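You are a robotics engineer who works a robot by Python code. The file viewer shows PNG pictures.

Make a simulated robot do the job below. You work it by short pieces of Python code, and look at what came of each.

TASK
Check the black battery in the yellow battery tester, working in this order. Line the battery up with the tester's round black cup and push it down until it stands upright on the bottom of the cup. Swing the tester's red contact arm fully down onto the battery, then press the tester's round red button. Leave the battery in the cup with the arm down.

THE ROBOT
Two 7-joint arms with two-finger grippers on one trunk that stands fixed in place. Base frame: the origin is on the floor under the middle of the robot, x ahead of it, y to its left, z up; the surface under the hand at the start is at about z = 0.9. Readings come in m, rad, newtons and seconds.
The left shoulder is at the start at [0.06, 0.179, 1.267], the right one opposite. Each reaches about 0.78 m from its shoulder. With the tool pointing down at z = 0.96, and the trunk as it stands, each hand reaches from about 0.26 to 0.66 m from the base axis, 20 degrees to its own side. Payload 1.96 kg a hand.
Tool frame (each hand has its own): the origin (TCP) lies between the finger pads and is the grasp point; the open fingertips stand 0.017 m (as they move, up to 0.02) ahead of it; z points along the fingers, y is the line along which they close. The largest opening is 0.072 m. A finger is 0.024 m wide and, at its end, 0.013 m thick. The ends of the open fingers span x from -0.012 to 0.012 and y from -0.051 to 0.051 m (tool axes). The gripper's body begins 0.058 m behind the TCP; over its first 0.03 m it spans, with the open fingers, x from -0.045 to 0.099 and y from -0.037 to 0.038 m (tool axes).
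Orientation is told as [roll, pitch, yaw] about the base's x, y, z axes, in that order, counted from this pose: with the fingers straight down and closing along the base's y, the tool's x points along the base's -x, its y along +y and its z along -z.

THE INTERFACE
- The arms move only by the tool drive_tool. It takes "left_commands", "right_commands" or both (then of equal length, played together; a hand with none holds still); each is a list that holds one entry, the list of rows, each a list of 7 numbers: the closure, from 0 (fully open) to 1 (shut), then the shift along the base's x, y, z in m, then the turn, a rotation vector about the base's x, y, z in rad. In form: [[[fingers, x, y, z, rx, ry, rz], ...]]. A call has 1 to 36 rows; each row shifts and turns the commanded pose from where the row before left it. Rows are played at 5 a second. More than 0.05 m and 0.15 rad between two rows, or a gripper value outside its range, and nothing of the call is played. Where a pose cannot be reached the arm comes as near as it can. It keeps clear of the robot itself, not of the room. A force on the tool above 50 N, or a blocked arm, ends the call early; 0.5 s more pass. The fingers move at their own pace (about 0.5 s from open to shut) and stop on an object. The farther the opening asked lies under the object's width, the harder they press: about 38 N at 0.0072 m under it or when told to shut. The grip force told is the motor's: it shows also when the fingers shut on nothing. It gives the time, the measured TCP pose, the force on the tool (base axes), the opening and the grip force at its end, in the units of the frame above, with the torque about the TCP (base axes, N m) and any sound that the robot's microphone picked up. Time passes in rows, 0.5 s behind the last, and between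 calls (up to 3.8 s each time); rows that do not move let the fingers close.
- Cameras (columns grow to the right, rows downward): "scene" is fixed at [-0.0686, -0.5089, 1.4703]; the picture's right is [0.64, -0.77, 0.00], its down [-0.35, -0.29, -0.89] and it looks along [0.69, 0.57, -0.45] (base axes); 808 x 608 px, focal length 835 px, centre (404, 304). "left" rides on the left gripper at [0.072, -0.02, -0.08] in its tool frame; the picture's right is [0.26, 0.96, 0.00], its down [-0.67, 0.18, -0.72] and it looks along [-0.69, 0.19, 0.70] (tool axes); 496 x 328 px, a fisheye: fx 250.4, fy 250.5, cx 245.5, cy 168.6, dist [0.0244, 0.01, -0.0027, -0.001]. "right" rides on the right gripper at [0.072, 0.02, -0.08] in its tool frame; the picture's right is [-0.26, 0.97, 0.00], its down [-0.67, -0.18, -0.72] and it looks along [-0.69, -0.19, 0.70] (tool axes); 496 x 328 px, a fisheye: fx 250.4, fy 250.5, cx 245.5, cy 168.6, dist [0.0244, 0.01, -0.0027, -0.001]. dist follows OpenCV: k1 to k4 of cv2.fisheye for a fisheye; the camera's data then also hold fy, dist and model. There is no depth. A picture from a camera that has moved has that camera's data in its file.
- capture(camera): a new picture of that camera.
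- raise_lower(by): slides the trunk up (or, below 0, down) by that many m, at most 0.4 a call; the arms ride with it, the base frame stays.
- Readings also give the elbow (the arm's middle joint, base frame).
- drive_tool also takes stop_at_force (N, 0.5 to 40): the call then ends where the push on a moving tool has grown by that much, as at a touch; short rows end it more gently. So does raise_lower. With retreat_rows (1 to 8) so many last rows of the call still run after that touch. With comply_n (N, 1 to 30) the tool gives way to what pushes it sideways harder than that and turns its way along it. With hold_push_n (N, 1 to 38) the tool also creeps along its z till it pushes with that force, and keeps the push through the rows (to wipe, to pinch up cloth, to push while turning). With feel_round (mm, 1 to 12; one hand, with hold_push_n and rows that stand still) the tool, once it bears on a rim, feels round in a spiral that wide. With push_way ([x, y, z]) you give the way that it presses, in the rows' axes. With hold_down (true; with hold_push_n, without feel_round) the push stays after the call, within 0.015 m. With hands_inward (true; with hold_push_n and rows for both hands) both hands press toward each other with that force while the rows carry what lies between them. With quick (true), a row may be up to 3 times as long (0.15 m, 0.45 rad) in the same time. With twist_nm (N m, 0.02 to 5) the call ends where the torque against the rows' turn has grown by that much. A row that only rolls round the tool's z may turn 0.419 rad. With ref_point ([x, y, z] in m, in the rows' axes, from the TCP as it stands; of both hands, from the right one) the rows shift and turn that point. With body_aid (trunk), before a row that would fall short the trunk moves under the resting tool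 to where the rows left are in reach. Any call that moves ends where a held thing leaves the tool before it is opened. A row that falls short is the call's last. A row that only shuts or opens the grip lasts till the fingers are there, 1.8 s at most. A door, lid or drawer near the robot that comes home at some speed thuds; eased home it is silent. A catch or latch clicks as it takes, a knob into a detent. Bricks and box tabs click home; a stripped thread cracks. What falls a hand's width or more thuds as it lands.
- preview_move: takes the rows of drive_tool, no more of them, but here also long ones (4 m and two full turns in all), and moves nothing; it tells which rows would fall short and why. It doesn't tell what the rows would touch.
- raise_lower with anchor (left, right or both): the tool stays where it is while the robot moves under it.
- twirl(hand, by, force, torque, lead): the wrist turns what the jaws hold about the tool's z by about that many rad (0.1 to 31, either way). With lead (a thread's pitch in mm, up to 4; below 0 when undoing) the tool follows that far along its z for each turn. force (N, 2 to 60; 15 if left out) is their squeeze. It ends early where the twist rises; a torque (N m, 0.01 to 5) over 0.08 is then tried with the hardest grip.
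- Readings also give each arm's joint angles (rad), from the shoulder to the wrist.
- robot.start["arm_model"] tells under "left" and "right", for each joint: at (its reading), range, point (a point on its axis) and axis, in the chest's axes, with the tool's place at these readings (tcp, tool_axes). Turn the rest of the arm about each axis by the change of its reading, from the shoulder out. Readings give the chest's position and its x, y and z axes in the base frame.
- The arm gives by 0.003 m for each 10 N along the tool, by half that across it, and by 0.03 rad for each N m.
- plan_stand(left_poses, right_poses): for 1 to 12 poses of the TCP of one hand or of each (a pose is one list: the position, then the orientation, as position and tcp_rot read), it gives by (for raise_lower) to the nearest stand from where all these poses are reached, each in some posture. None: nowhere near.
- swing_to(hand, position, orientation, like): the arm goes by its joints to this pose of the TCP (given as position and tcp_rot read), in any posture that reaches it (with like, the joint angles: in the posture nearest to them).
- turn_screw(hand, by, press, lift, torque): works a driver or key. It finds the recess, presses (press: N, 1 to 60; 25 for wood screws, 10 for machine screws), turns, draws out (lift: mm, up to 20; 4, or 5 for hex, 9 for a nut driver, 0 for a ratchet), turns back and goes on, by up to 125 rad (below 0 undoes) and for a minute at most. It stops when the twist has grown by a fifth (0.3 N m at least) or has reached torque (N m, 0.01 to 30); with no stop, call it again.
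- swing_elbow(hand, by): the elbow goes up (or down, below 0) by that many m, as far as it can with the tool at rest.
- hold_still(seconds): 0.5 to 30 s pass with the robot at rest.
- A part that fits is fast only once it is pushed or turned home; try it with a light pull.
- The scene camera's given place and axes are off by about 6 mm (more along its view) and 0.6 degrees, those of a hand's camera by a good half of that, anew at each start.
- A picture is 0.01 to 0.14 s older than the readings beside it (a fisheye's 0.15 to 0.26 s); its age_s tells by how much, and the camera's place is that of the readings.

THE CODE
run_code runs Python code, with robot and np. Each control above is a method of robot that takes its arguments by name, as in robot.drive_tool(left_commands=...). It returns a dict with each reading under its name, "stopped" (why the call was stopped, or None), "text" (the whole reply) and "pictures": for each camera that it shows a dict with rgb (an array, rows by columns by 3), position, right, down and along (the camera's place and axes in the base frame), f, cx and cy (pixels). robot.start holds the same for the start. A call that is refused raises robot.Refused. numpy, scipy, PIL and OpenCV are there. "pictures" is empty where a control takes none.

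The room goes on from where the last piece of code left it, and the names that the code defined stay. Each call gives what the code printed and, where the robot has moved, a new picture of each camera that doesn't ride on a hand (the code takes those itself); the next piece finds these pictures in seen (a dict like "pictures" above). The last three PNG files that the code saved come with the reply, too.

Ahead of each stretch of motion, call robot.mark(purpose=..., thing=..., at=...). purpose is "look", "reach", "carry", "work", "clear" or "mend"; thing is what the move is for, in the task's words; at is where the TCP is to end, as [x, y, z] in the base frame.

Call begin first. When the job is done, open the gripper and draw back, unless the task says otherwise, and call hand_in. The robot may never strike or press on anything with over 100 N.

Request:
begin()

```text
The code runs in /workdir/runs/start0.
time: 0.0
left_position: [0.3901, 0.0975, 1.1867]
left_tcp_rot: [-0.001, 0.002, -0.003]
left_ft_force: [-0.3, 0.6, -0.5]
left_wrist_torque: [0.01, 0.01, -0.01]
left_width: 0.0723
left_gripper_force: 0.0
left_joint angles: [-0.202, 0.113, 0.038, 2.082, -0.005, 0.946, 0.244]
left_elbow: [0.1255, 0.1632, 1.5349]
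right_position: [0.3416, -0.2764, 1.2011]
right_tcp_rot: [-0.001, -0.002, 0.0]
right_ft_force: [-0.2, -0.1, 0.8]
right_wrist_torque: [0.0, 0.0, -0.02]
right_width: 0.072
right_gripper_force: 0.0
right_joint angles: [0.255, -0.058, -0.073, 2.236, -0.005, 0.96, -0.325]
right_elbow: [0.0785, -0.1844, 1.537]
trunk travel left (down, up): [-0.812, 0.178]
chest position: [0.0028, 0.0, 1.2668]
chest axes: [[1.0, -0.0004, -0.0011], [0.0004, 1.0, 0.0004], [0.0011, -0.0004, 1.0]]
at 0 s; pictures: scene
```

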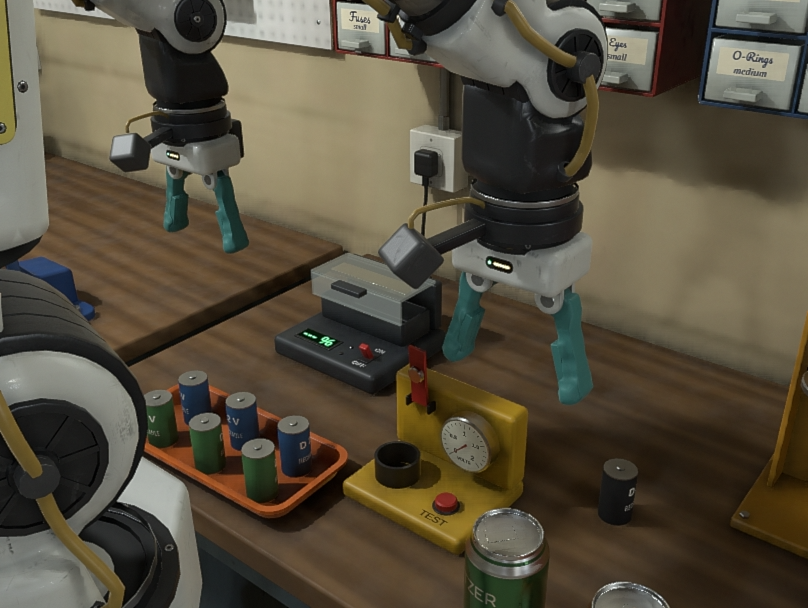

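```python
from PIL import Image
import cv2
print(robot.start.keys())
P={}
for c in ['scene','left','right']:
    r=robot.capture(camera=c)
    p=r['pictures'][c]; P[c]=p
    print(c,{k:v for k,v in p.items() if k!='rgb'})
def save(p,name,box=None,s=2):
    im=Image.fromarray(np.asarray(p['rgb']).astype(np.uint8))
    if box: im=im.crop(box)
    im=im.resize((int(im.width*s),int(im.height*s)),Image.LANCZOS); im.save(name)
save(P['scene'],'s.png',(320,320,680,580),4)
save(P['left'],'l.png',None,2)
save(P['right'],'r.png',None,3)
print(robot.start['arm_model'])
```

```text
dict_keys(['stopped', 'text', 'time', 'left_position', 'left_tcp_rot', 'left_ft_force', 'left_wrist_torque', 'left_width', 'left_gripper_force', 'left_joint angles', 'left_elbow', 'right_position', 'right_tcp_rot', 'right_ft_force', 'right_wrist_torque', 'right_width', 'right_gripper_force', 'right_joint angles', 'right_elbow', 'trunk travel left (down, up)', 'chest position', 'chest axes', 'pictures', 'arm_model'])
scene {'position': array([-0.0686, -0.5089,  1.4703]), 'right': array([ 0.6393, -0.7689,  0.    ]), 'down': array([-0.3465, -0.2881, -0.8927]), 'along': array([ 0.6864,  0.5707, -0.4506]), 'f': 835.2, 'cx': 404.0, 'cy': 304.0, 'age_s': 0.04}
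left {'position': array([0.3181, 0.078 , 1.2684]), 'right': array([-2.62e-01,  9.65e-01,  5.00e-04]), 'down': array([0.6743, 0.1827, 0.7154]), 'along': array([ 0.6903,  0.1879, -0.6987]), 'f': 250.4, 'cx': 245.5, 'cy': 168.6, 'fy': 250.5, 'dist': array([ 0.0244,  0.01  , -0.0027, -0.001 ]), 'model': 'fisheye', 'age_s': 0.168}
right {'position': array([ 0.2701, -0.255 ,  1.2802]), 'right': array([2.637e-01, 9.646e-01, 1.000e-04]), 'down': array([ 0.671 , -0.1836,  0.7184]), 'along': array([ 0.693 , -0.1895, -0.6956]), 'f': 250.4, 'cx': 245.5, 'cy': 168.6, 'fy': 250.5, 'dist': array([ 0.0244,  0.01  , -0.0027, -0.001 ]), 'model': 'fisheye', 'age_s': 0.195}
{'left': {'at': [-0.20298, 0.11275, 0.03857, 2.082, -0.00541, 0.94667, 0.24382], 'range': [[-2.25147, 2.25147], [-0.31416, 2.70526], [-2.56563, 2.56563], [0.03491, 2.56563], [-2.86234, 2.86234], [-2.00713, 0.95993], [-3.00197, 3.00197]], 'point': [[0.0587, 0.179, -0.0996], [0.0586, 0.1791, 0.0004], [0.0675, 0.1773, 0.0809], [0.1214, 0.1648, 0.2648], [0.22, 0.1404, 0.2344], [0.3878, 0.0986, 0.1102], [0.3878, 0.0986, 0.0402]], 'axis': [[-0.0011, 0.0004, 1.0], [0.2016, 0.9795, -0.0002], [-0.1092, 0.0223, -0.9938], [0.2389, 0.971, -0.0045], [-0.7881, 0.1966, 0.5833], [0.242, 0.9703, -0.0001], [-0.0013, 0.0004, 1.0]], 'slides': [False, False, False, False, False, False, False], 'tcp': [0.388, 0.0985, -0.0778], 'tool_axes': [[-1.0, 0.0005, -0.0013], [0.0005, 1.0, -0.0004], [0.0013, -0.0004, -1.0]]}, 'right': {'at': [0.25429, -0.05794, -0.07348, 2.23489, -0.00471, 0.95993, -0.32428], 'range': [[-2.25147, 2.25147], [-0.31416, 2.70526], [-2.56563, 2.56563], [0.03491, 2.56563], [-2.86234, 2.86234], [-2.00713, 0.95993], [-3.00197, 3.00197]], 'point': [[0.0587, -0.1781, -0.0995], [0.0586, -0.178, 0.0005], [0.054, -0.1768, 0.0814], [0.0758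, -0.1851, 0.272], [0.1725, -0.2178, 0.2435], [0.3384, -0.2737, 0.1224], [0.3388, -0.2738, 0.0524]], 'axis': [[0.0011, -0.0004, -1.0], [0.2516, 0.9678, -0.0001], [-0.0572, 0.015, 0.9983], [0.3218, 0.9468, 0.0042], [0.7794, -0.2624, -0.5689], [0.3192, 0.9477, 0.0003], [0.0055, -0.0015, -1.0]], 'slides': [False, False, False, False, False, False, False], 'tcp': [0.3395, -0.274, -0.0656], 'tool_axes': [[-1.0, 0.0007, -0.0055], [0.0007, 1.0, -0.0015], [0.0055, -0.0015, -1.0]]}}
at 0 s; pictures: s.png, l.png, r.png
```

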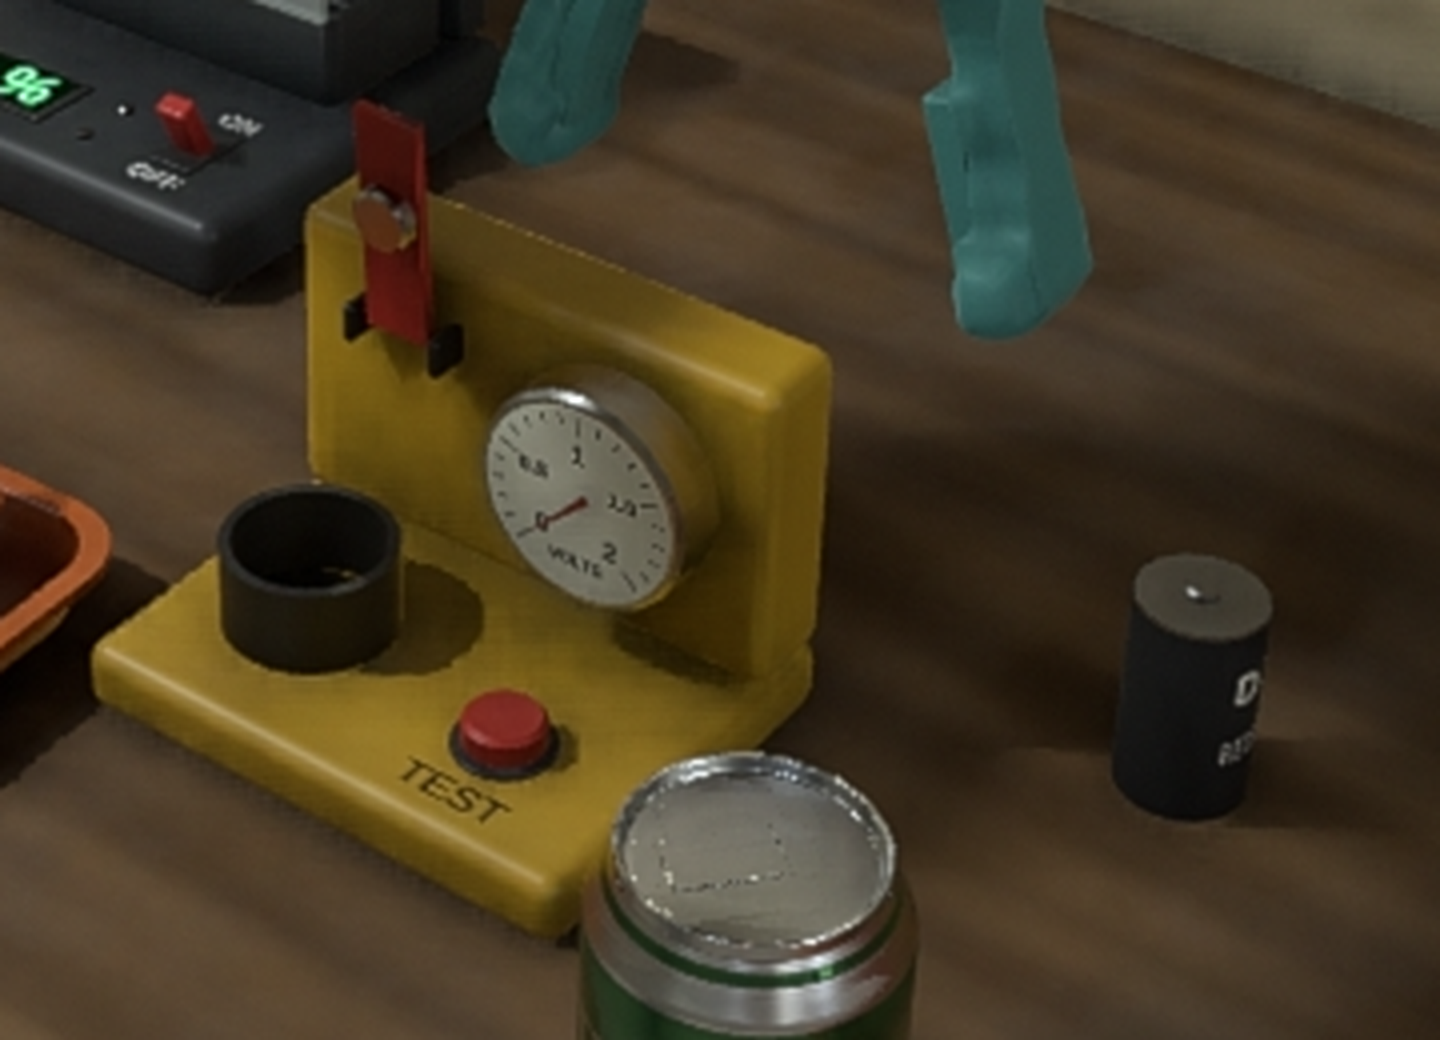

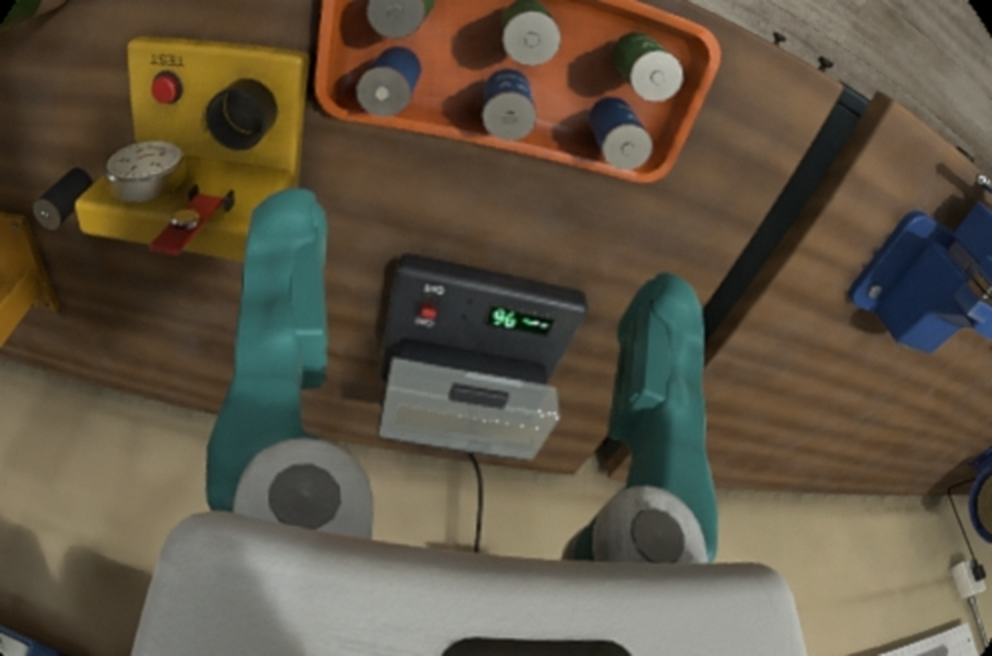

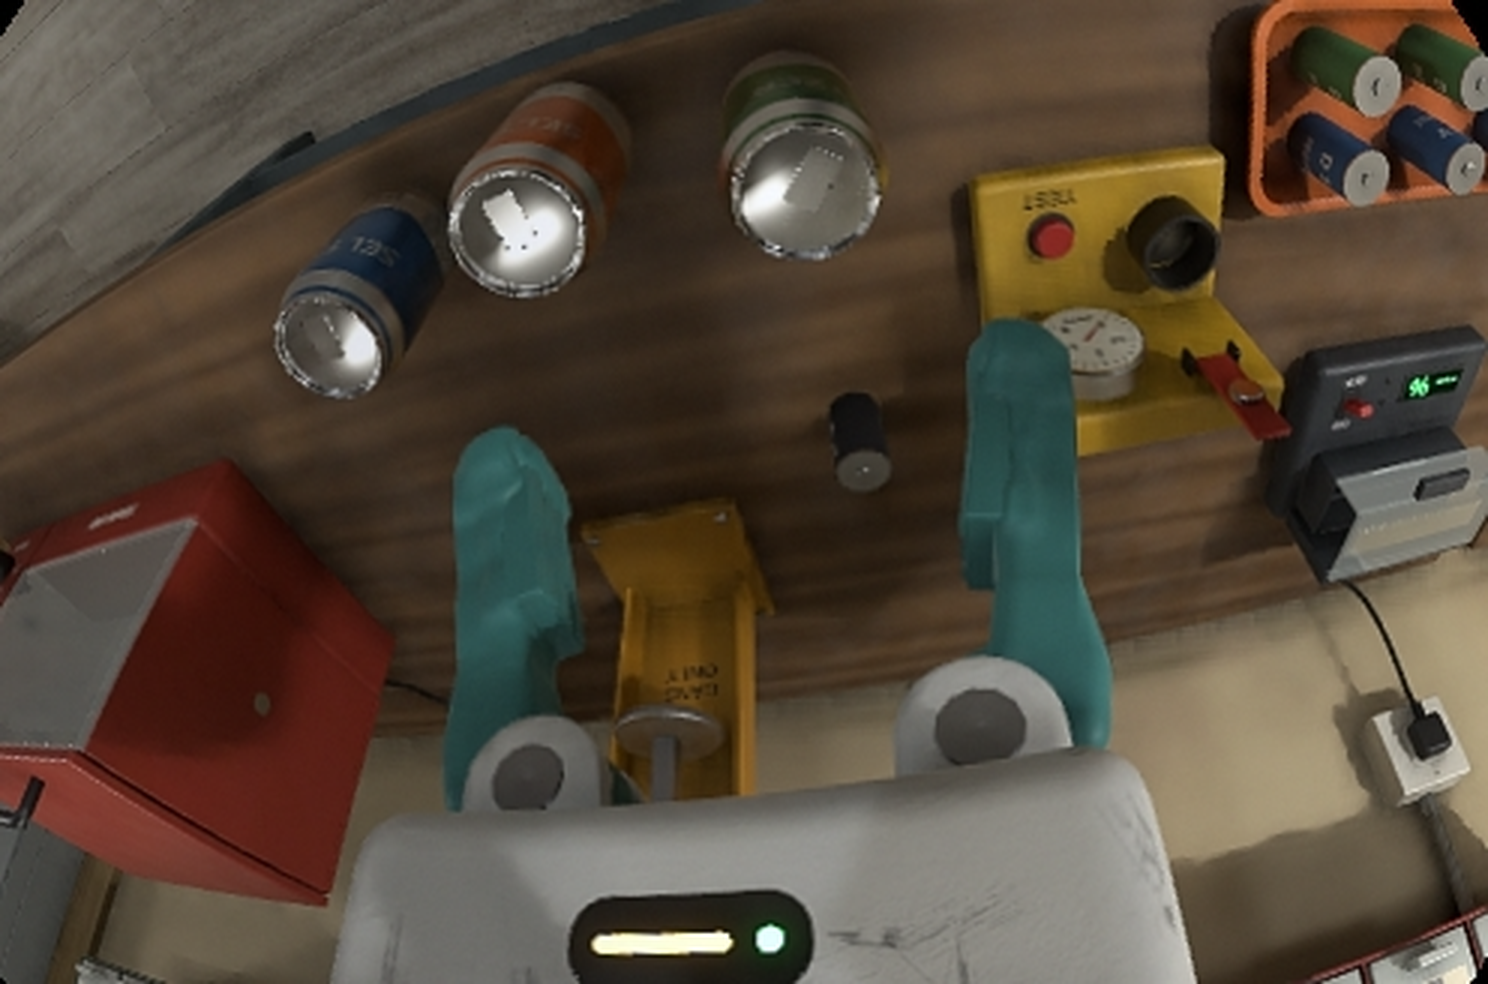

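```python
def ray(p,u,v):
    if p.get('model')=='fisheye':
        K=np.array([[p['f'],0,p['cx']],[0,p['fy'],p['cy']],[0,0,1.]])
        x,y=cv2.fisheye.undistortPoints(np.array([[[u,v]]],float),K,np.array(p['dist'],float))[0,0]
    else:
        x,y=(u-p['cx'])/p['f'],(v-p['cy'])/p['f']
    d=x*np.array(p['right'])+y*np.array(p['down'])+np.array(p['along'])
    return np.array(p['position']),d/np.linalg.norm(d)
def proj(p,X):
    X=np.atleast_2d(X)-np.array(p['position'])
    c=np.stack([X@p['right'],X@p['down'],X@p['along']],1)
    if p.get('model')=='fisheye':
        r=np.hypot(c[:,0],c[:,1]); th=np.arctan2(r,c[:,2]); k=p['dist']
        td=th*(1+k[0]*th**2+k[1]*th**4+k[2]*th**6+k[3]*th**8)
        return np.stack([p['cx']+p['f']*td*c[:,0]/r,p['cy']+p['fy']*td*c[:,1]/r],1)
    return np.stack([p['cx']+p['f']*c[:,0]/c[:,2],p['cy']+p['f']*c[:,1]/c[:,2]],1)
def tri(obs):
    A=np.zeros((3,3));b=np.zeros(3);R=[]
    for p,u,v in obs:
        o,d=ray(p,u,v);M=np.eye(3)-np.outer(d,d);A+=M;b+=M@o;R.append((o,M))
    X=np.linalg.solve(A,b)
    return X,[round(float(np.linalg.norm(M@(X-o))),4) for o,M in R]
def onz(p,u,v,z):
    o,d=ray(p,u,v);return o+d*(z-o[2])/d[2]
from PIL import ImageDraw
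def zoom(p,name,box,s=8,gain=1.0,pts=None,step=10,gamma=1.0):
    a=np.asarray(p['rgb']).astype(float)
    a=np.clip(255*(a*gain/255)**gamma,0,255).astype(np.uint8)
    im=Image.fromarray(a).crop(box)
    im=im.resize((im.width*s,im.height*s),Image.BICUBIC)
    d=ImageDraw.Draw(im)
    for u in range((box[0]//step+1)*step,box[2],step):
        x=(u-box[0]+.5)*s; d.line([(x,0),(x,8)],fill='cyan'); d.text((x+2,8),str(u),fill='cyan')
    for v in range((box[1]//step+1)*step,box[3],step):
        y=(v-box[1]+.5)*s; d.line([(0,y),(8,y)],fill='cyan'); d.text((10,y-5),str(v),fill='cyan')
    if pts is not None:
        for u,v in pts:
            x=(u-box[0]+.5)*s;y=(v-box[1]+.5)*s
            d.ellipse([x-1.5,y-1.5,x+1.5,y+1.5],fill='lime')
    im.save(name)
zoom(P['scene'],'s.png',(340,335,540,565),6,gamma=.7)
zoom(P['left'],'l.png',(10,10,160,135),8,gamma=.7)
zoom(P['right'],'r.png',(270,40,440,170),8,gamma=.7)
```

```text
at 0 s; pictures: s.png, l.png, r.png
```

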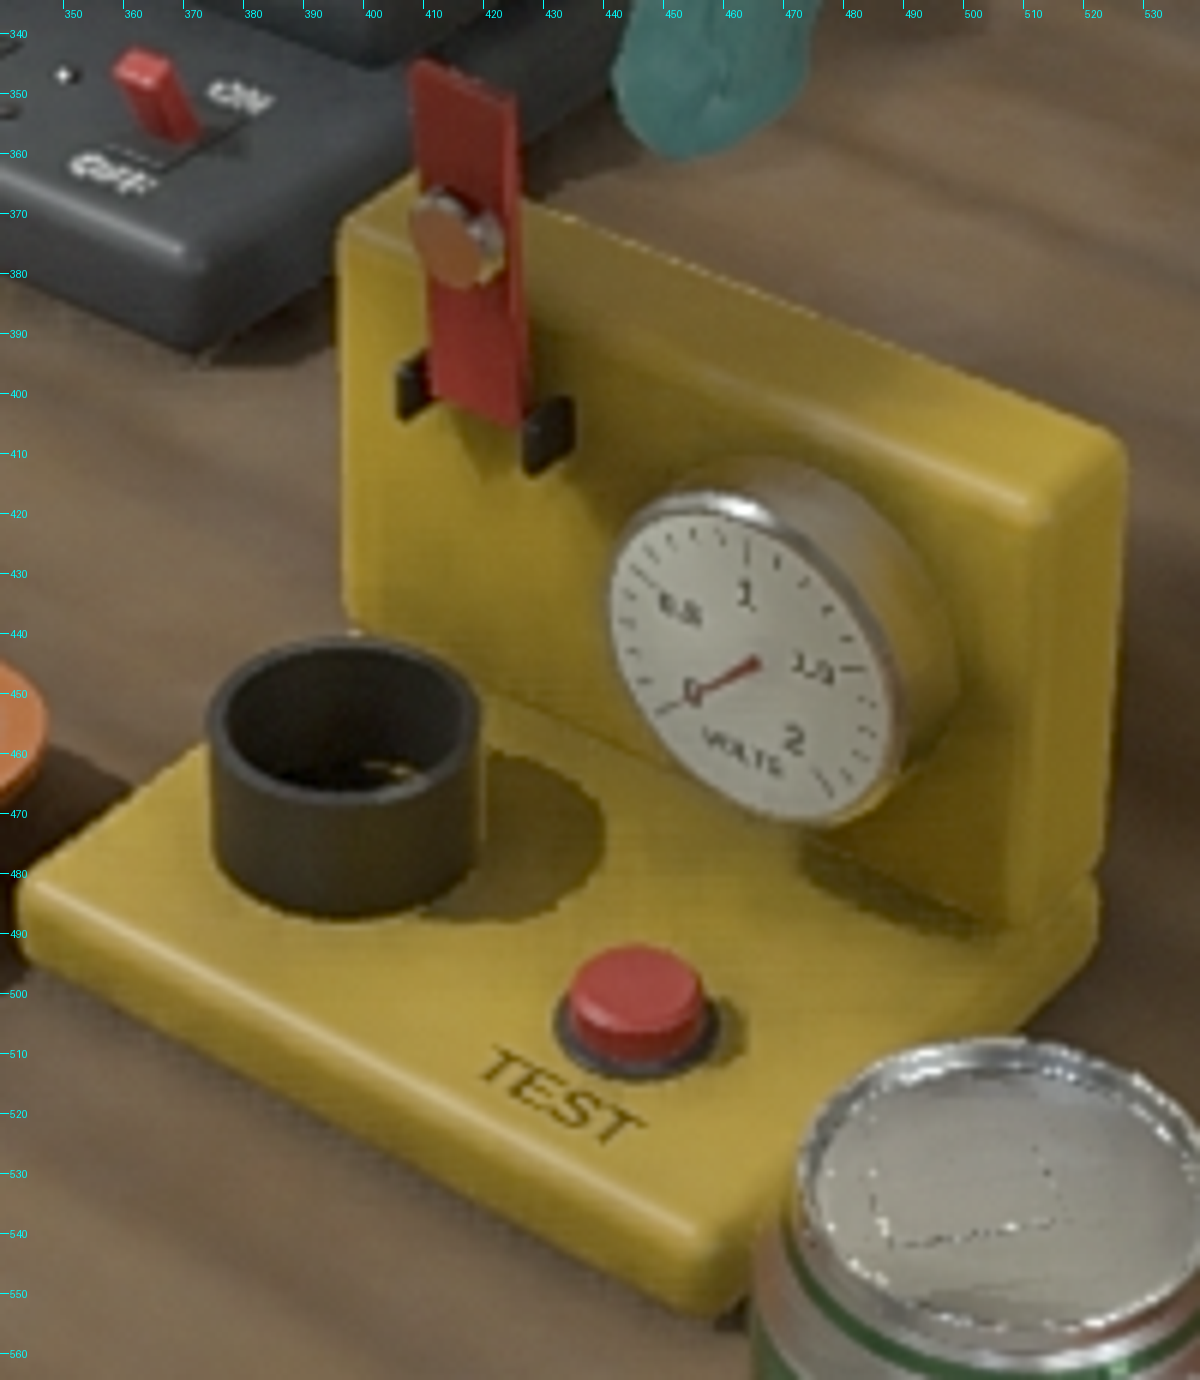

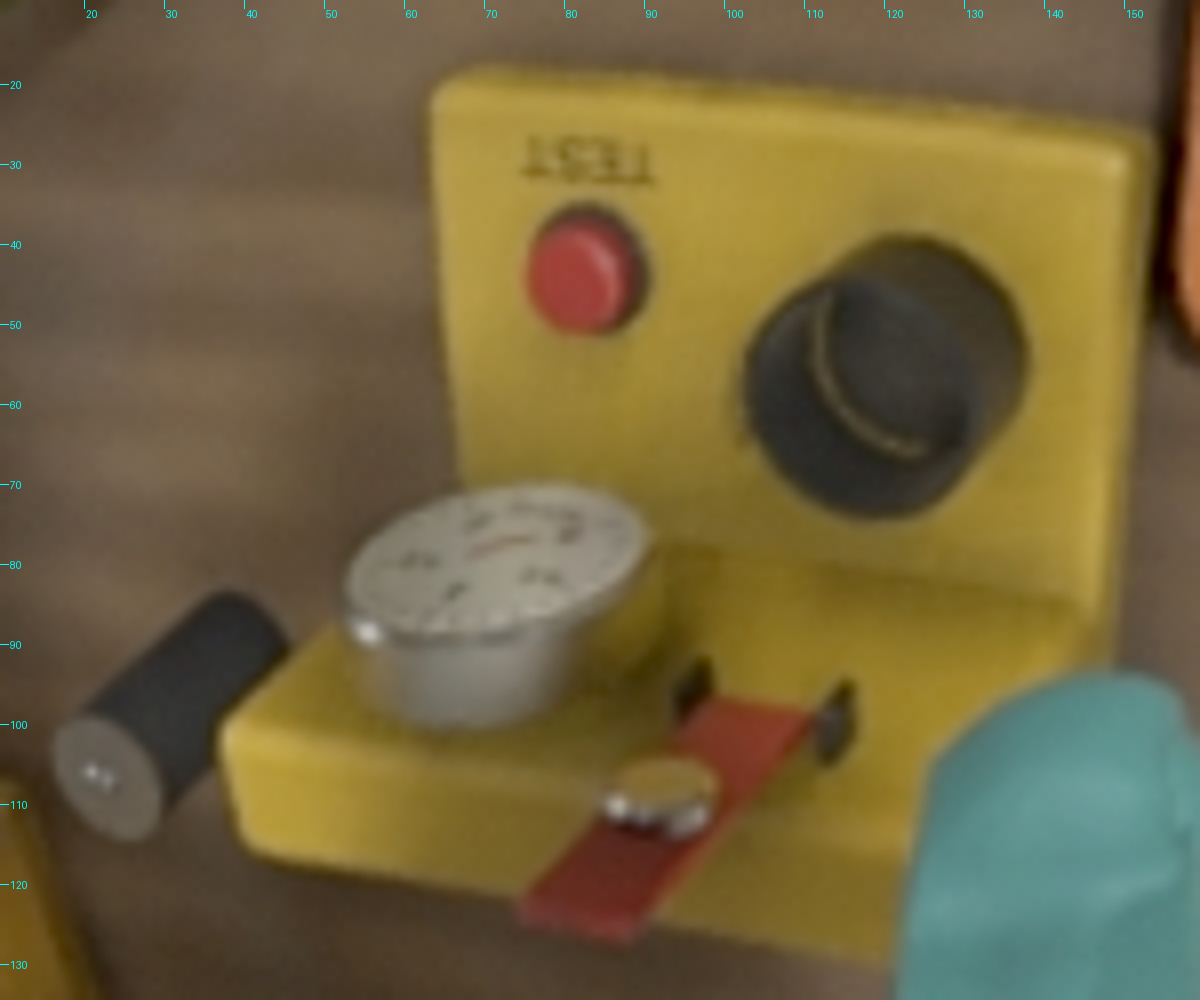

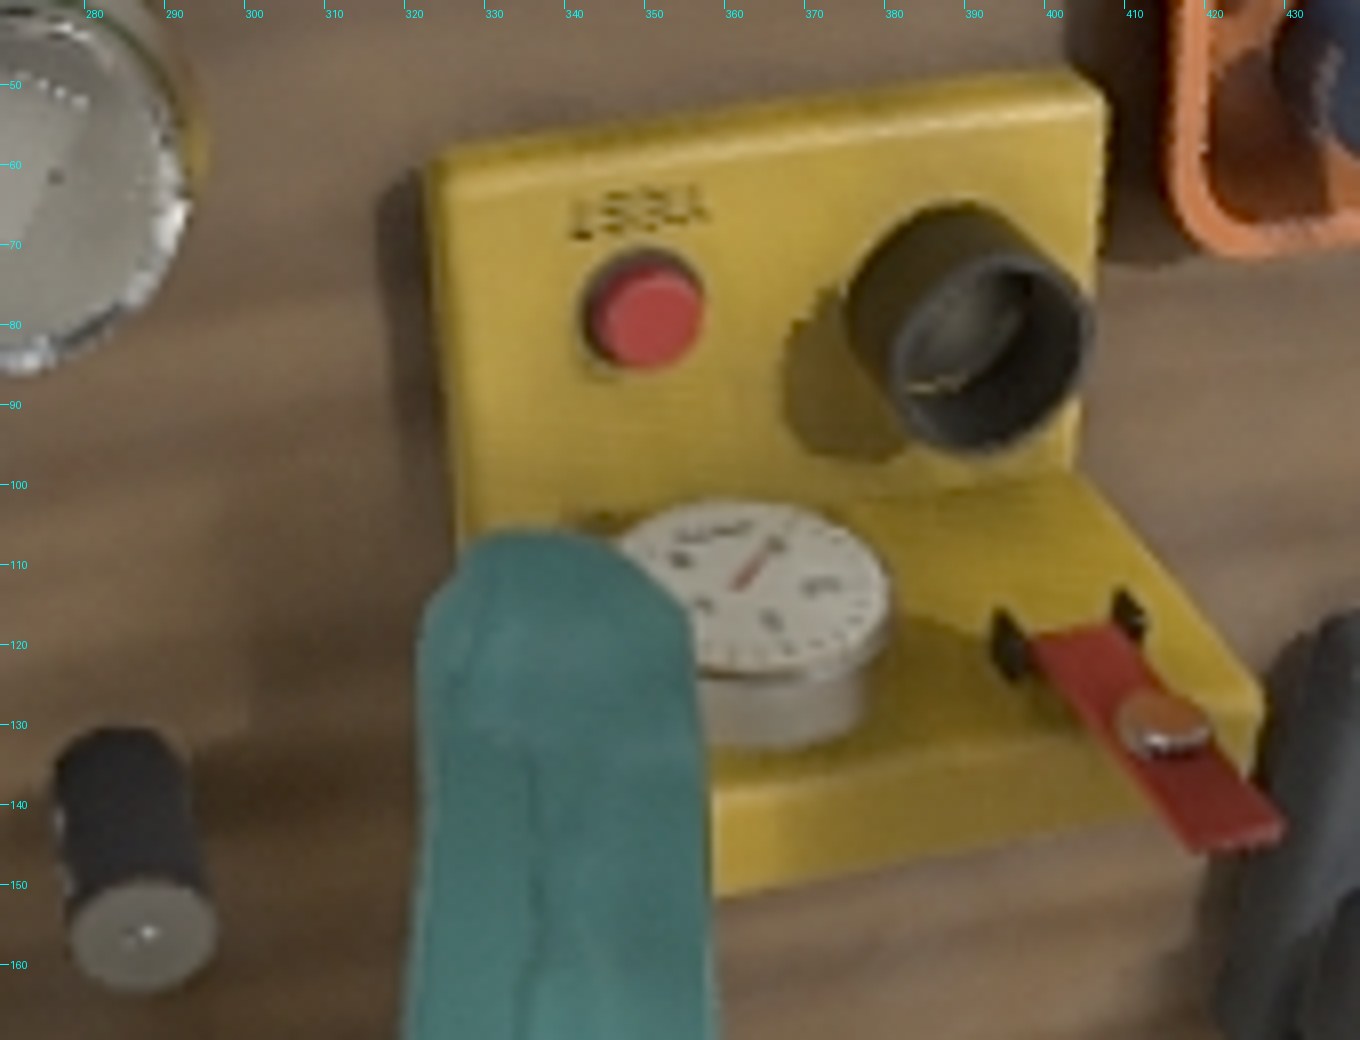

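```python
np.set_printoptions(precision=4,suppress=True)
S=lambda x,y:(P['scene'],340+x/6-.5,335+y/6-.5)
L=lambda x,y:(P['left'],10+x/8-.5,10+y/8-.5)
R=lambda x,y:(P['right'],270+x/8-.5,40+y/8-.5)
S4=lambda x,y:(P['scene'],320+x/4-.5,320+y/4-.5)
pts={
'bat_top':[S4(1202,598),L(107,777),R(143,935)],
'cup_top':[S(345,720),L(860,398),R(991,354)],
'button':[S(637,987),L(574,280),R(651,318)],
'arm_tipL':[S(415,62),L(632,936),R(1283,830)],
'arm_tipR':[S(512,97),L(518,915),R(1195,849)],
'arm_baseL':[S(434,396),L(815,708),R(1112,625)],
'arm_baseR':[S(520,428),L(708,697),R(1026,636)],
'contact':[S(450,243),L(665,782),R(1160,713)],
'needle':[S(755,663),L(470,556),R(737,588)],
'wallTR':[S(1040,510),L(228,735)],
'wallTL':[S(350,228),R(1252,698)],
'baseFL':[S(30,885),L(1120,160),R(1095,105)],
'baseFR':[S(705,1240),L(440,100),R(450,185)],
'hingeL':[S(412,388),L(835,722),R(1128,618)],
'hingeR':[S(548,437),L(693,692),R(1010,647)],
}
X={}
for k,o in pts.items():
    X[k],e=tri(o);print(k,X[k],e, [tri([o[i],o[j]])[0] for i in range(len(o)) for j in range(i)] if len(o)>2 else '')
print('can',tri([S4(755,850),(P['right'],805/3,190/3)]))
print('bat bottom', onz(*S4(1178,775),0.9))
```

```text
bat_top [ 0.5672 -0.2582  0.9667] [0.0056, 0.0012, 0.0056] [array([ 0.5651, -0.2553,  0.9665]), array([ 0.5574, -0.2604,  0.9753]), array([ 0.5729, -0.2625,  0.9636])]
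cup_top [ 0.4685 -0.0653  0.949 ] [0.0098, 0.0016, 0.0084] [array([ 0.463 , -0.0627,  0.9516]), array([ 0.4837, -0.0511,  0.9289]), array([ 0.4738, -0.0687,  0.947 ])]
button [ 0.4586 -0.1338  0.9337] [0.0083, 0.0009, 0.0075] [array([ 0.4544, -0.131 ,  0.9352]), array([ 0.4639, -0.1298,  0.9261]), array([ 0.4631, -0.1372,  0.9318])]
arm_tipL [ 0.5005 -0.0552  1.0606] [0.0107, 0.0026, 0.0088] [array([ 0.4938, -0.0513,  1.0639]), array([ 0.5212, -0.0373,  1.0418]), array([ 0.5081, -0.0595,  1.0579])]
arm_tipR [ 0.5004 -0.0747  1.0611] [0.0098, 0.0022, 0.0082] [array([ 0.4946, -0.0708,  1.0636]), array([ 0.5045, -0.0708,  1.0563]), array([ 0.5072, -0.0787,  1.0589])]
arm_baseL [ 0.5049 -0.0555  0.993 ] [0.0105, 0.0016, 0.0091] [array([ 0.4985, -0.0525,  0.9956]), array([ 0.5254, -0.0382,  0.9714]), array([ 0.5117, -0.0591,  0.9906])]
arm_baseR [ 0.504  -0.0753  0.9947] [0.0104, 0.0022, 0.0086] [array([ 0.4982, -0.0717,  0.9976]), array([ 0.5102, -0.0698,  0.987 ]), array([ 0.5111, -0.0793,  0.9916])]
contact [ 0.4972 -0.065   1.0299] [0.0101, 0.0016, 0.0089] [array([ 0.4909, -0.0612,  1.0331]), array([ 0.5061, -0.0573,  1.0207]), array([ 0.5043, -0.0692,  1.0266])]
needle [ 0.4925 -0.1321  0.9795] [0.0094, 0.0016, 0.008] [array([ 0.4879, -0.1287,  0.9808]), array([ 0.4937, -0.1309,  0.9771]), array([ 0.4984, -0.1361,  0.9774])]
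wallTR [ 0.5102 -0.1658  1.0147] [0.0038, 0.0038] 
wallTL [ 0.5406 -0.0062  0.9858] [0.0098, 0.0098] 
baseFL [ 0.4292 -0.0283  0.9194] [0.0107, 0.0022, 0.0094] [array([ 0.4231, -0.0268,  0.9222]), array([ 0.4511, -0.0024,  0.8853]), array([ 0.4338, -0.0316,  0.9194])]
baseFR [ 0.4283 -0.1699  0.9227] [0.008, 0.001, 0.0073] [array([ 0.4244, -0.1674,  0.9238]), array([ 0.4331, -0.1666,  0.915 ]), array([ 0.4322, -0.1731,  0.9216])]
hingeL [ 0.5053 -0.0512  0.9929] [0.0113, 0.0031, 0.0086] [array([ 0.499 , -0.0481,  0.9962]), array([ 0.5238, -0.0346,  0.9722]), array([ 0.5125, -0.055 ,  0.9904])]
hingeR [ 0.5055 -0.0791  0.9939] [0.0097, 0.001, 0.0088] [array([ 0.4997, -0.0759,  0.996 ]), array([ 0.5156, -0.0712,  0.9832]), array([ 0.5119, -0.0828,  0.9915])]
can (array([ 0.3728, -0.2548,  1.0199]), [0.0058, 0.0058])
bat bottom [ 0.5745 -0.2508  0.9   ]
at 0 s; pictures: none, as the robot has not moved
```

```python
zoom(P['scene'],'s.png',(130,240,450,530),4,gamma=.7,step=20)
zoom(P['left'],'l.png',(150,0,370,240),5,gamma=.7,step=20)
zoom(P['right'],'r.png',(400,0,496,280),5,gamma=.7,step=20)
```

```text
at 0 s; pictures: s.png, l.png, r.png
```

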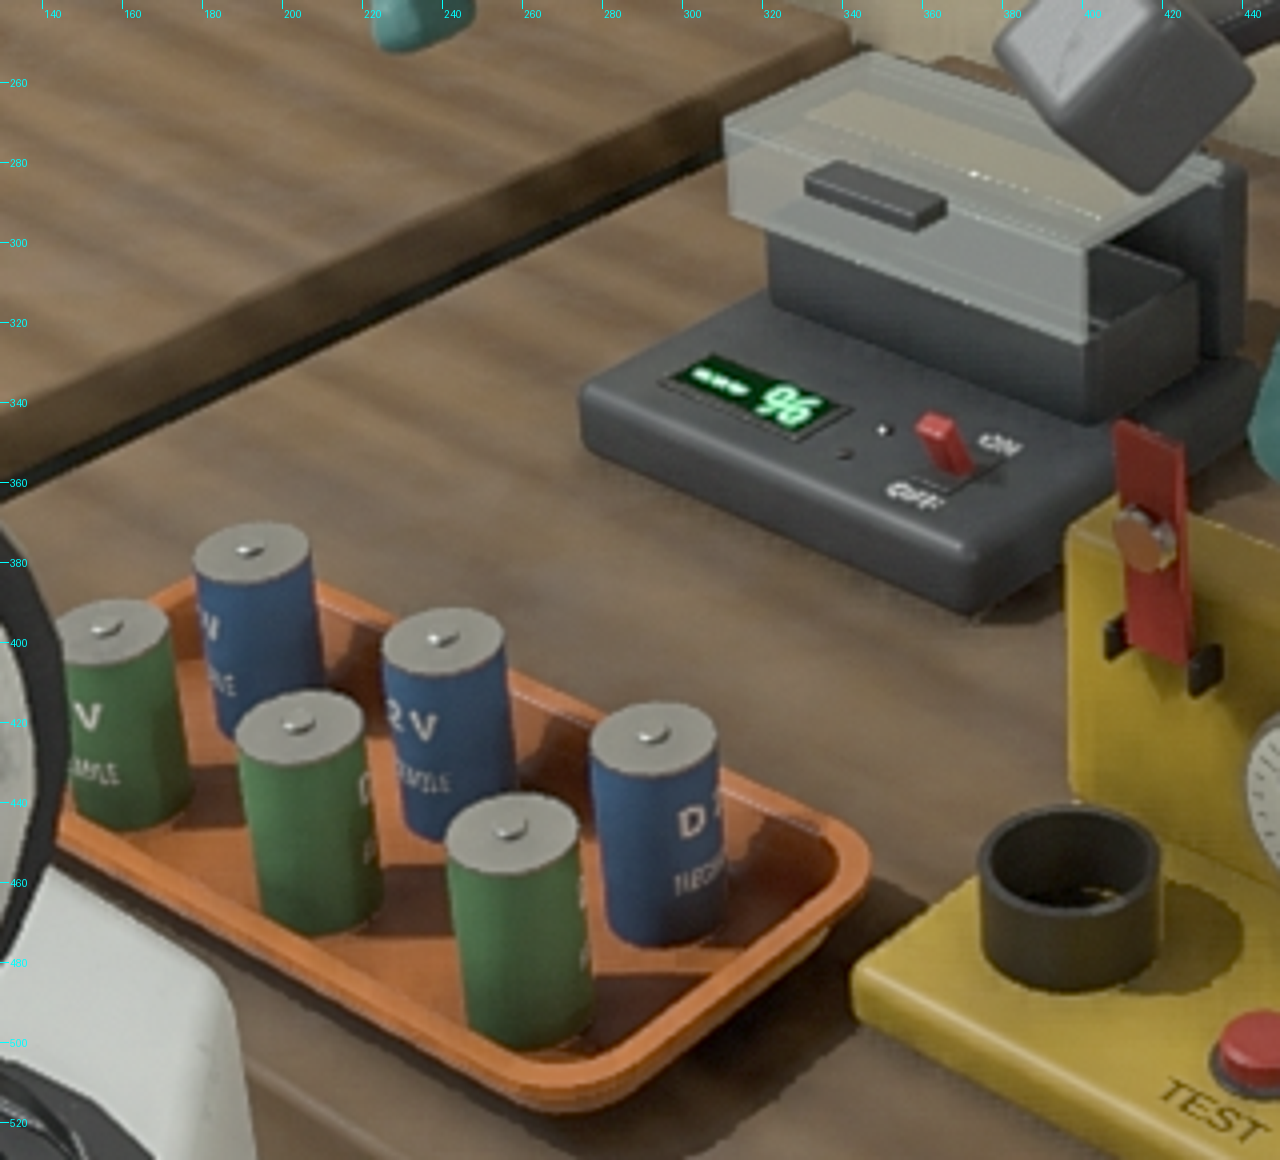

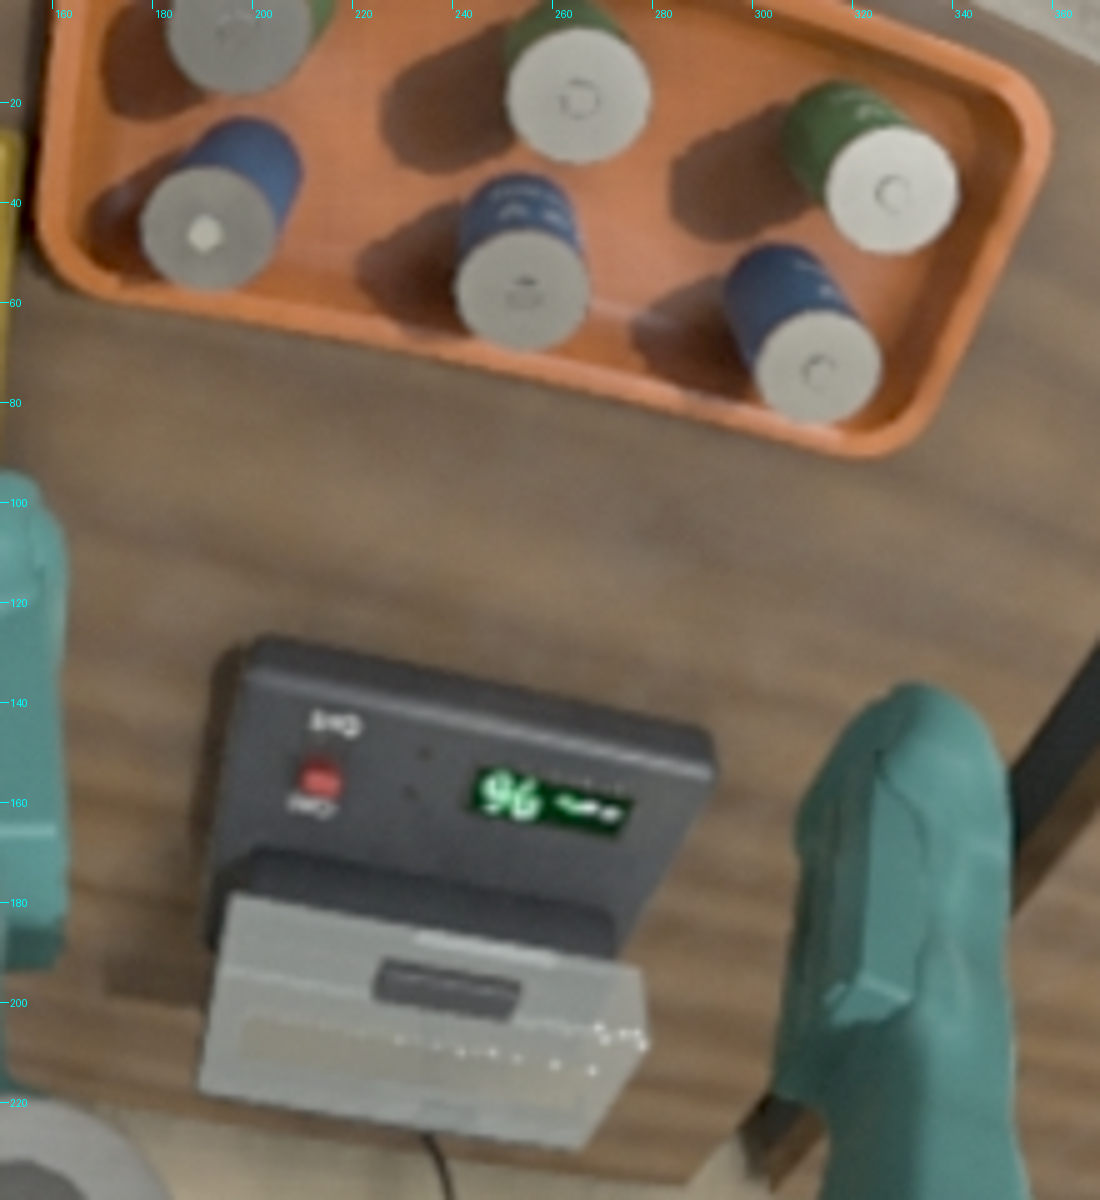

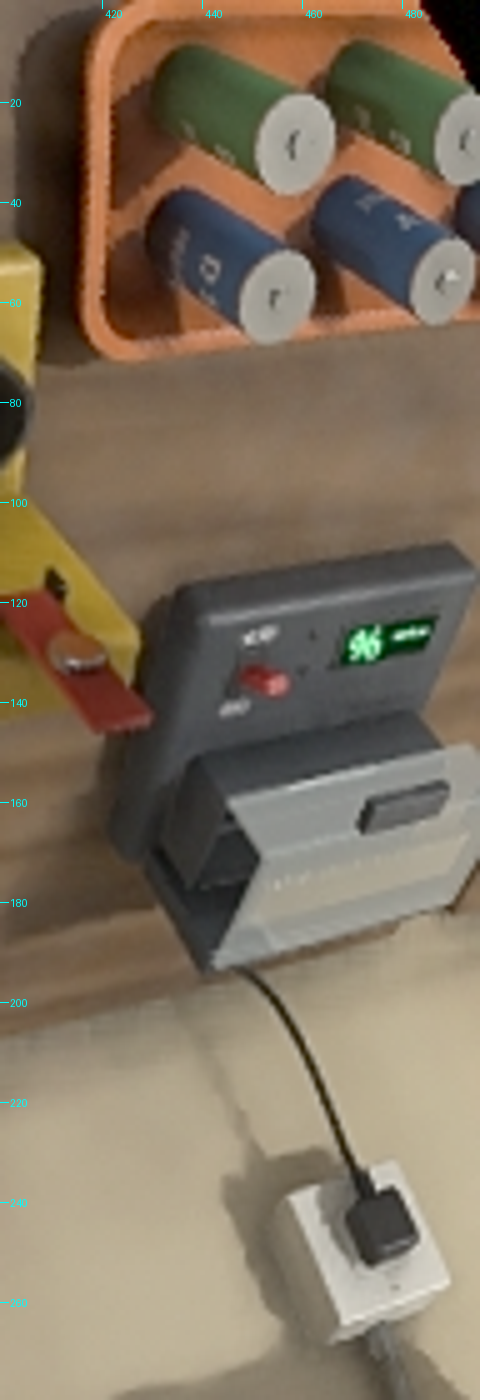

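```python
from scipy.optimize import least_squares
from scipy.spatial.transform import Rotation as Ro
for c in P: P[c]['name']=c
S2=lambda x,y:(P['scene'],130+x/4-.5,240+y/4-.5)
L2=lambda x,y:(P['left'],150+x/5-.5,y/5-.5)
R2=lambda x,y:(P['right'],400+x/5-.5,y/5-.5)
pts.update({
'g1':[S2(513,833),L2(238,28),R2(295,143)],
'b1':[S2(654,739),L2(208,229),R2(277,296)],
'g2':[S2(300,728),L2(579,96)],
'b2':[S2(444,642),L2(522,290),R2(442,280)],
'g3':[S2(110,632),L2(891,190)],
'b3':[S2(253,553),L2(818,367)],
'pct':[S2(788,406),L2(511,797),R2(365,644)],
'sw':[S2(935,422),L2(320,780),R2(276,683)],
'off':[S2(915,495),L2(335,724),R2(259,635)],
'lidc':[S2(1088,344),L2(232,893),R2(229,797)],
'lidc2':[S2(1087,249),L2(218,968),R2(262,857)],
'lidc3':[S2(729,214),L2(638,968),R2(470,745)],
'led':[S2(846,455),L2(424,753),R2(313,635)],
'can':[S4(755,850),(P['right'],805/3-.5,190/3-.5)],
'screw':[(P['scene'],745,515),(P['right'],720/3-.5,517/3-.5)],
'sock':[(P['scene'],430.5,139),R2(396,1286)],
})
def corr(p,c):
    # c: 3 shifts, 3 rotations in camera axes
    B=np.stack([p['right'],p['down'],p['along']],1)
    q=dict(p); q['position']=p['position']+B@c[:3]
    B2=B@Ro.from_rotvec(c[3:6]).as_matrix()
    q['right'],q['down'],q['along']=B2.T
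    if len(c)>6:
        q['f']=p['f']*(1+c[6])
        if 'fy' in p: q['fy']=p['fy']*(1+c[6])
    return q
cams=['scene','left','right']
def BA(pts,skip=(),extra=None,fs=1e-5):
    keys=[k for k in pts if k not in skip]
    x0=np.concatenate([np.zeros(21)]+[tri(pts[k])[0] for k in keys])
    sig=np.array([.004,.004,.008,.007,.007,.007,fs]+[.0025,.0025,.003,.004,.004,.004,fs]*2)
    def f(x):
        C={c:x[7*i:7*i+7] for i,c in enumerate(cams)}
        r=[x[:21]/sig];cache={}
        XX={k:x[21+3*i:24+3*i] for i,k in enumerate(keys)}
        for k in keys:
            for p,u,v in pts[k]:
                if id(p) not in cache: cache[id(p)]=corr(p,C[p['name']])
                r.append((proj(cache[id(p)],XX[k])[0]-[u,v])/0.5)
        if extra: r.append(extra(C,XX))
        return np.concatenate(r)
    s=least_squares(f,x0,loss='soft_l1',f_scale=2.5,x_scale=0.01)
    x=s.x;C={c:x[7*i:7*i+7] for i,c in enumerate(cams)};XX={k:x[21+3*i:24+3*i] for i,k in enumerate(keys)}
    for c in C: print(c,C[c])
    for k in keys: print(k,XX[k],[np.round(proj(corr(p,C[p['name']]),XX[k])[0]-[u,v],1).tolist() for p,u,v in pts[k]])
    print('cost',s.cost)
    return C,XX
C,X=BA(pts,skip=('wallTL','wallTR'))
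zoom(P['scene'],'s.png',(370,210,610,410),5,gamma=.7,step=20,pts=proj(corr(P['scene'],C['scene']),np.array(robot.start['right_position'])+np.array([[0,.036,0],[0,-.036,0],[0,.0425,-.017],[0,-.0425,-.017],[-.072,.02,.08]])))
zoom(P['scene'],'s2.png',(100,110,270,270),6,gamma=.7,step=20,pts=proj(corr(P['scene'],C['scene']),np.array(robot.start['left_position'])+np.array([[0,.036,0],[0,-.036,0],[0,.0425,-.017],[0,-.0425,-.017],[-.072,-.02,.08]])))
```

```text
scene [ 0.0035 -0.001   0.0053  0.0034  0.0132  0.0167  0.    ]
left [-0.0002  0.0003  0.004  -0.0006 -0.0002 -0.0025  0.    ]
right [-0.0006 -0.0013 -0.006  -0.0001  0.003  -0.0022 -0.    ]
bat_top [ 0.5751 -0.2609  0.9615] [[-0.0, -0.1], [0.1, -0.0], [-0.1, -0.1]]
cup_top [ 0.4723 -0.0656  0.9493] [[-0.0, 0.2], [-0.1, 0.1], [0.2, 0.0]]
button [ 0.4628 -0.1342  0.9329] [[-0.2, 0.3], [-0.2, 0.2], [0.3, 0.3]]
arm_tipL [ 0.5059 -0.0554  1.0596] [[0.2, -0.2], [0.1, -0.3], [0.1, -0.0]]
arm_tipR [ 0.5061 -0.075   1.0597] [[-0.2, -0.2], [0.1, -0.0], [-0.5, 0.0]]
arm_baseL [ 0.5098 -0.0558  0.992 ] [[0.0, -0.3], [0.0, 0.2], [-0.3, -0.7]]
arm_baseR [ 0.509  -0.0754  0.9936] [[0.3, -0.1], [0.1, -0.3], [0.4, -0.1]]
contact [ 0.5023 -0.0652  1.0291] [[-0.0, 0.5], [-0.2, 0.4], [0.4, -0.0]]
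needle [ 0.4976 -0.1326  0.9773] [[0.4, -0.4], [0.2, -0.3], [0.1, -0.5]]
baseFL [ 0.4319 -0.0289  0.9218] [[0.2, -0.1], [0.0, 0.2], [0.2, -0.6]]
baseFR [ 0.4319 -0.1702  0.922 ] [[0.1, 0.2], [-0.1, -0.1], [0.5, 0.2]]
hingeL [ 0.5099 -0.0515  0.9921] [[0.5, -0.5], [0.4, -0.9], [0.1, -0.1]]
hingeR [ 0.5108 -0.0795  0.9924] [[-0.2, -0.1], [-0.1, 0.6], [-0.3, -0.6]]
g1 [0.3781 0.0374 0.9661] [[0.1, -0.0], [0.1, -0.1], [-0.0, 0.0]]
b1 [0.429  0.0392 0.9658] [[-0.1, -0.1], [-0.0, 0.1], [-0.1, -0.1]]
g2 [0.3751 0.1165 0.9658] [[0.0, -0.0], [0.0, -0.0]]
b2 [0.4262 0.1177 0.966 ] [[0.1, -0.1], [0.1, -0.0], [-0.1, -0.1]]
g3 [0.3729 0.1953 0.9655] [[-0.2, 0.0], [-0.2, 0.1]]
b3 [0.4237 0.197  0.9657] [[-0.1, 0.0], [-0.1, 0.1]]
pct [0.6177 0.1711 0.9375] [[0.1, -0.2], [0.2, -0.4], [-0.1, 0.2]]
sw [0.6109 0.1011 0.9576] [[-0.2, 0.6], [-0.2, 0.4], [0.5, 0.4]]
off [0.6032 0.1033 0.9349] [[0.0, -0.0], [0.1, -0.2], [0.0, 0.2]]
lidc [0.6588 0.0791 0.9725] [[-0.7, 0.3], [-0.1, 0.3], [-0.7, 0.6]]
lidc2 [0.6597 0.0789 1.0057] [[-0.2, 0.3], [-0.1, 0.2], [-0.0, 0.2]]
lidc3 [0.655  0.2307 0.9756] [[0.4, -0.3], [0.2, -0.2], [0.2, -0.5]]
led [0.6075 0.1362 0.9359] [[0.1, -0.1], [0.1, -0.2], [0.1, -0.0]]
can [ 0.3719 -0.2582  1.024 ] [[-0.4, 0.1], [-0.3, 0.5]]
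screw [ 0.6362 -0.3674  0.9191] [[-0.1, 0.2], [-0.1, 0.6]]
sock [0.9174 0.2286 1.1305] [[-0.2, -0.0], [-0.3, 0.1]]
cost 30.00215872810411
at 0 s; pictures: s.png, s2.png
```

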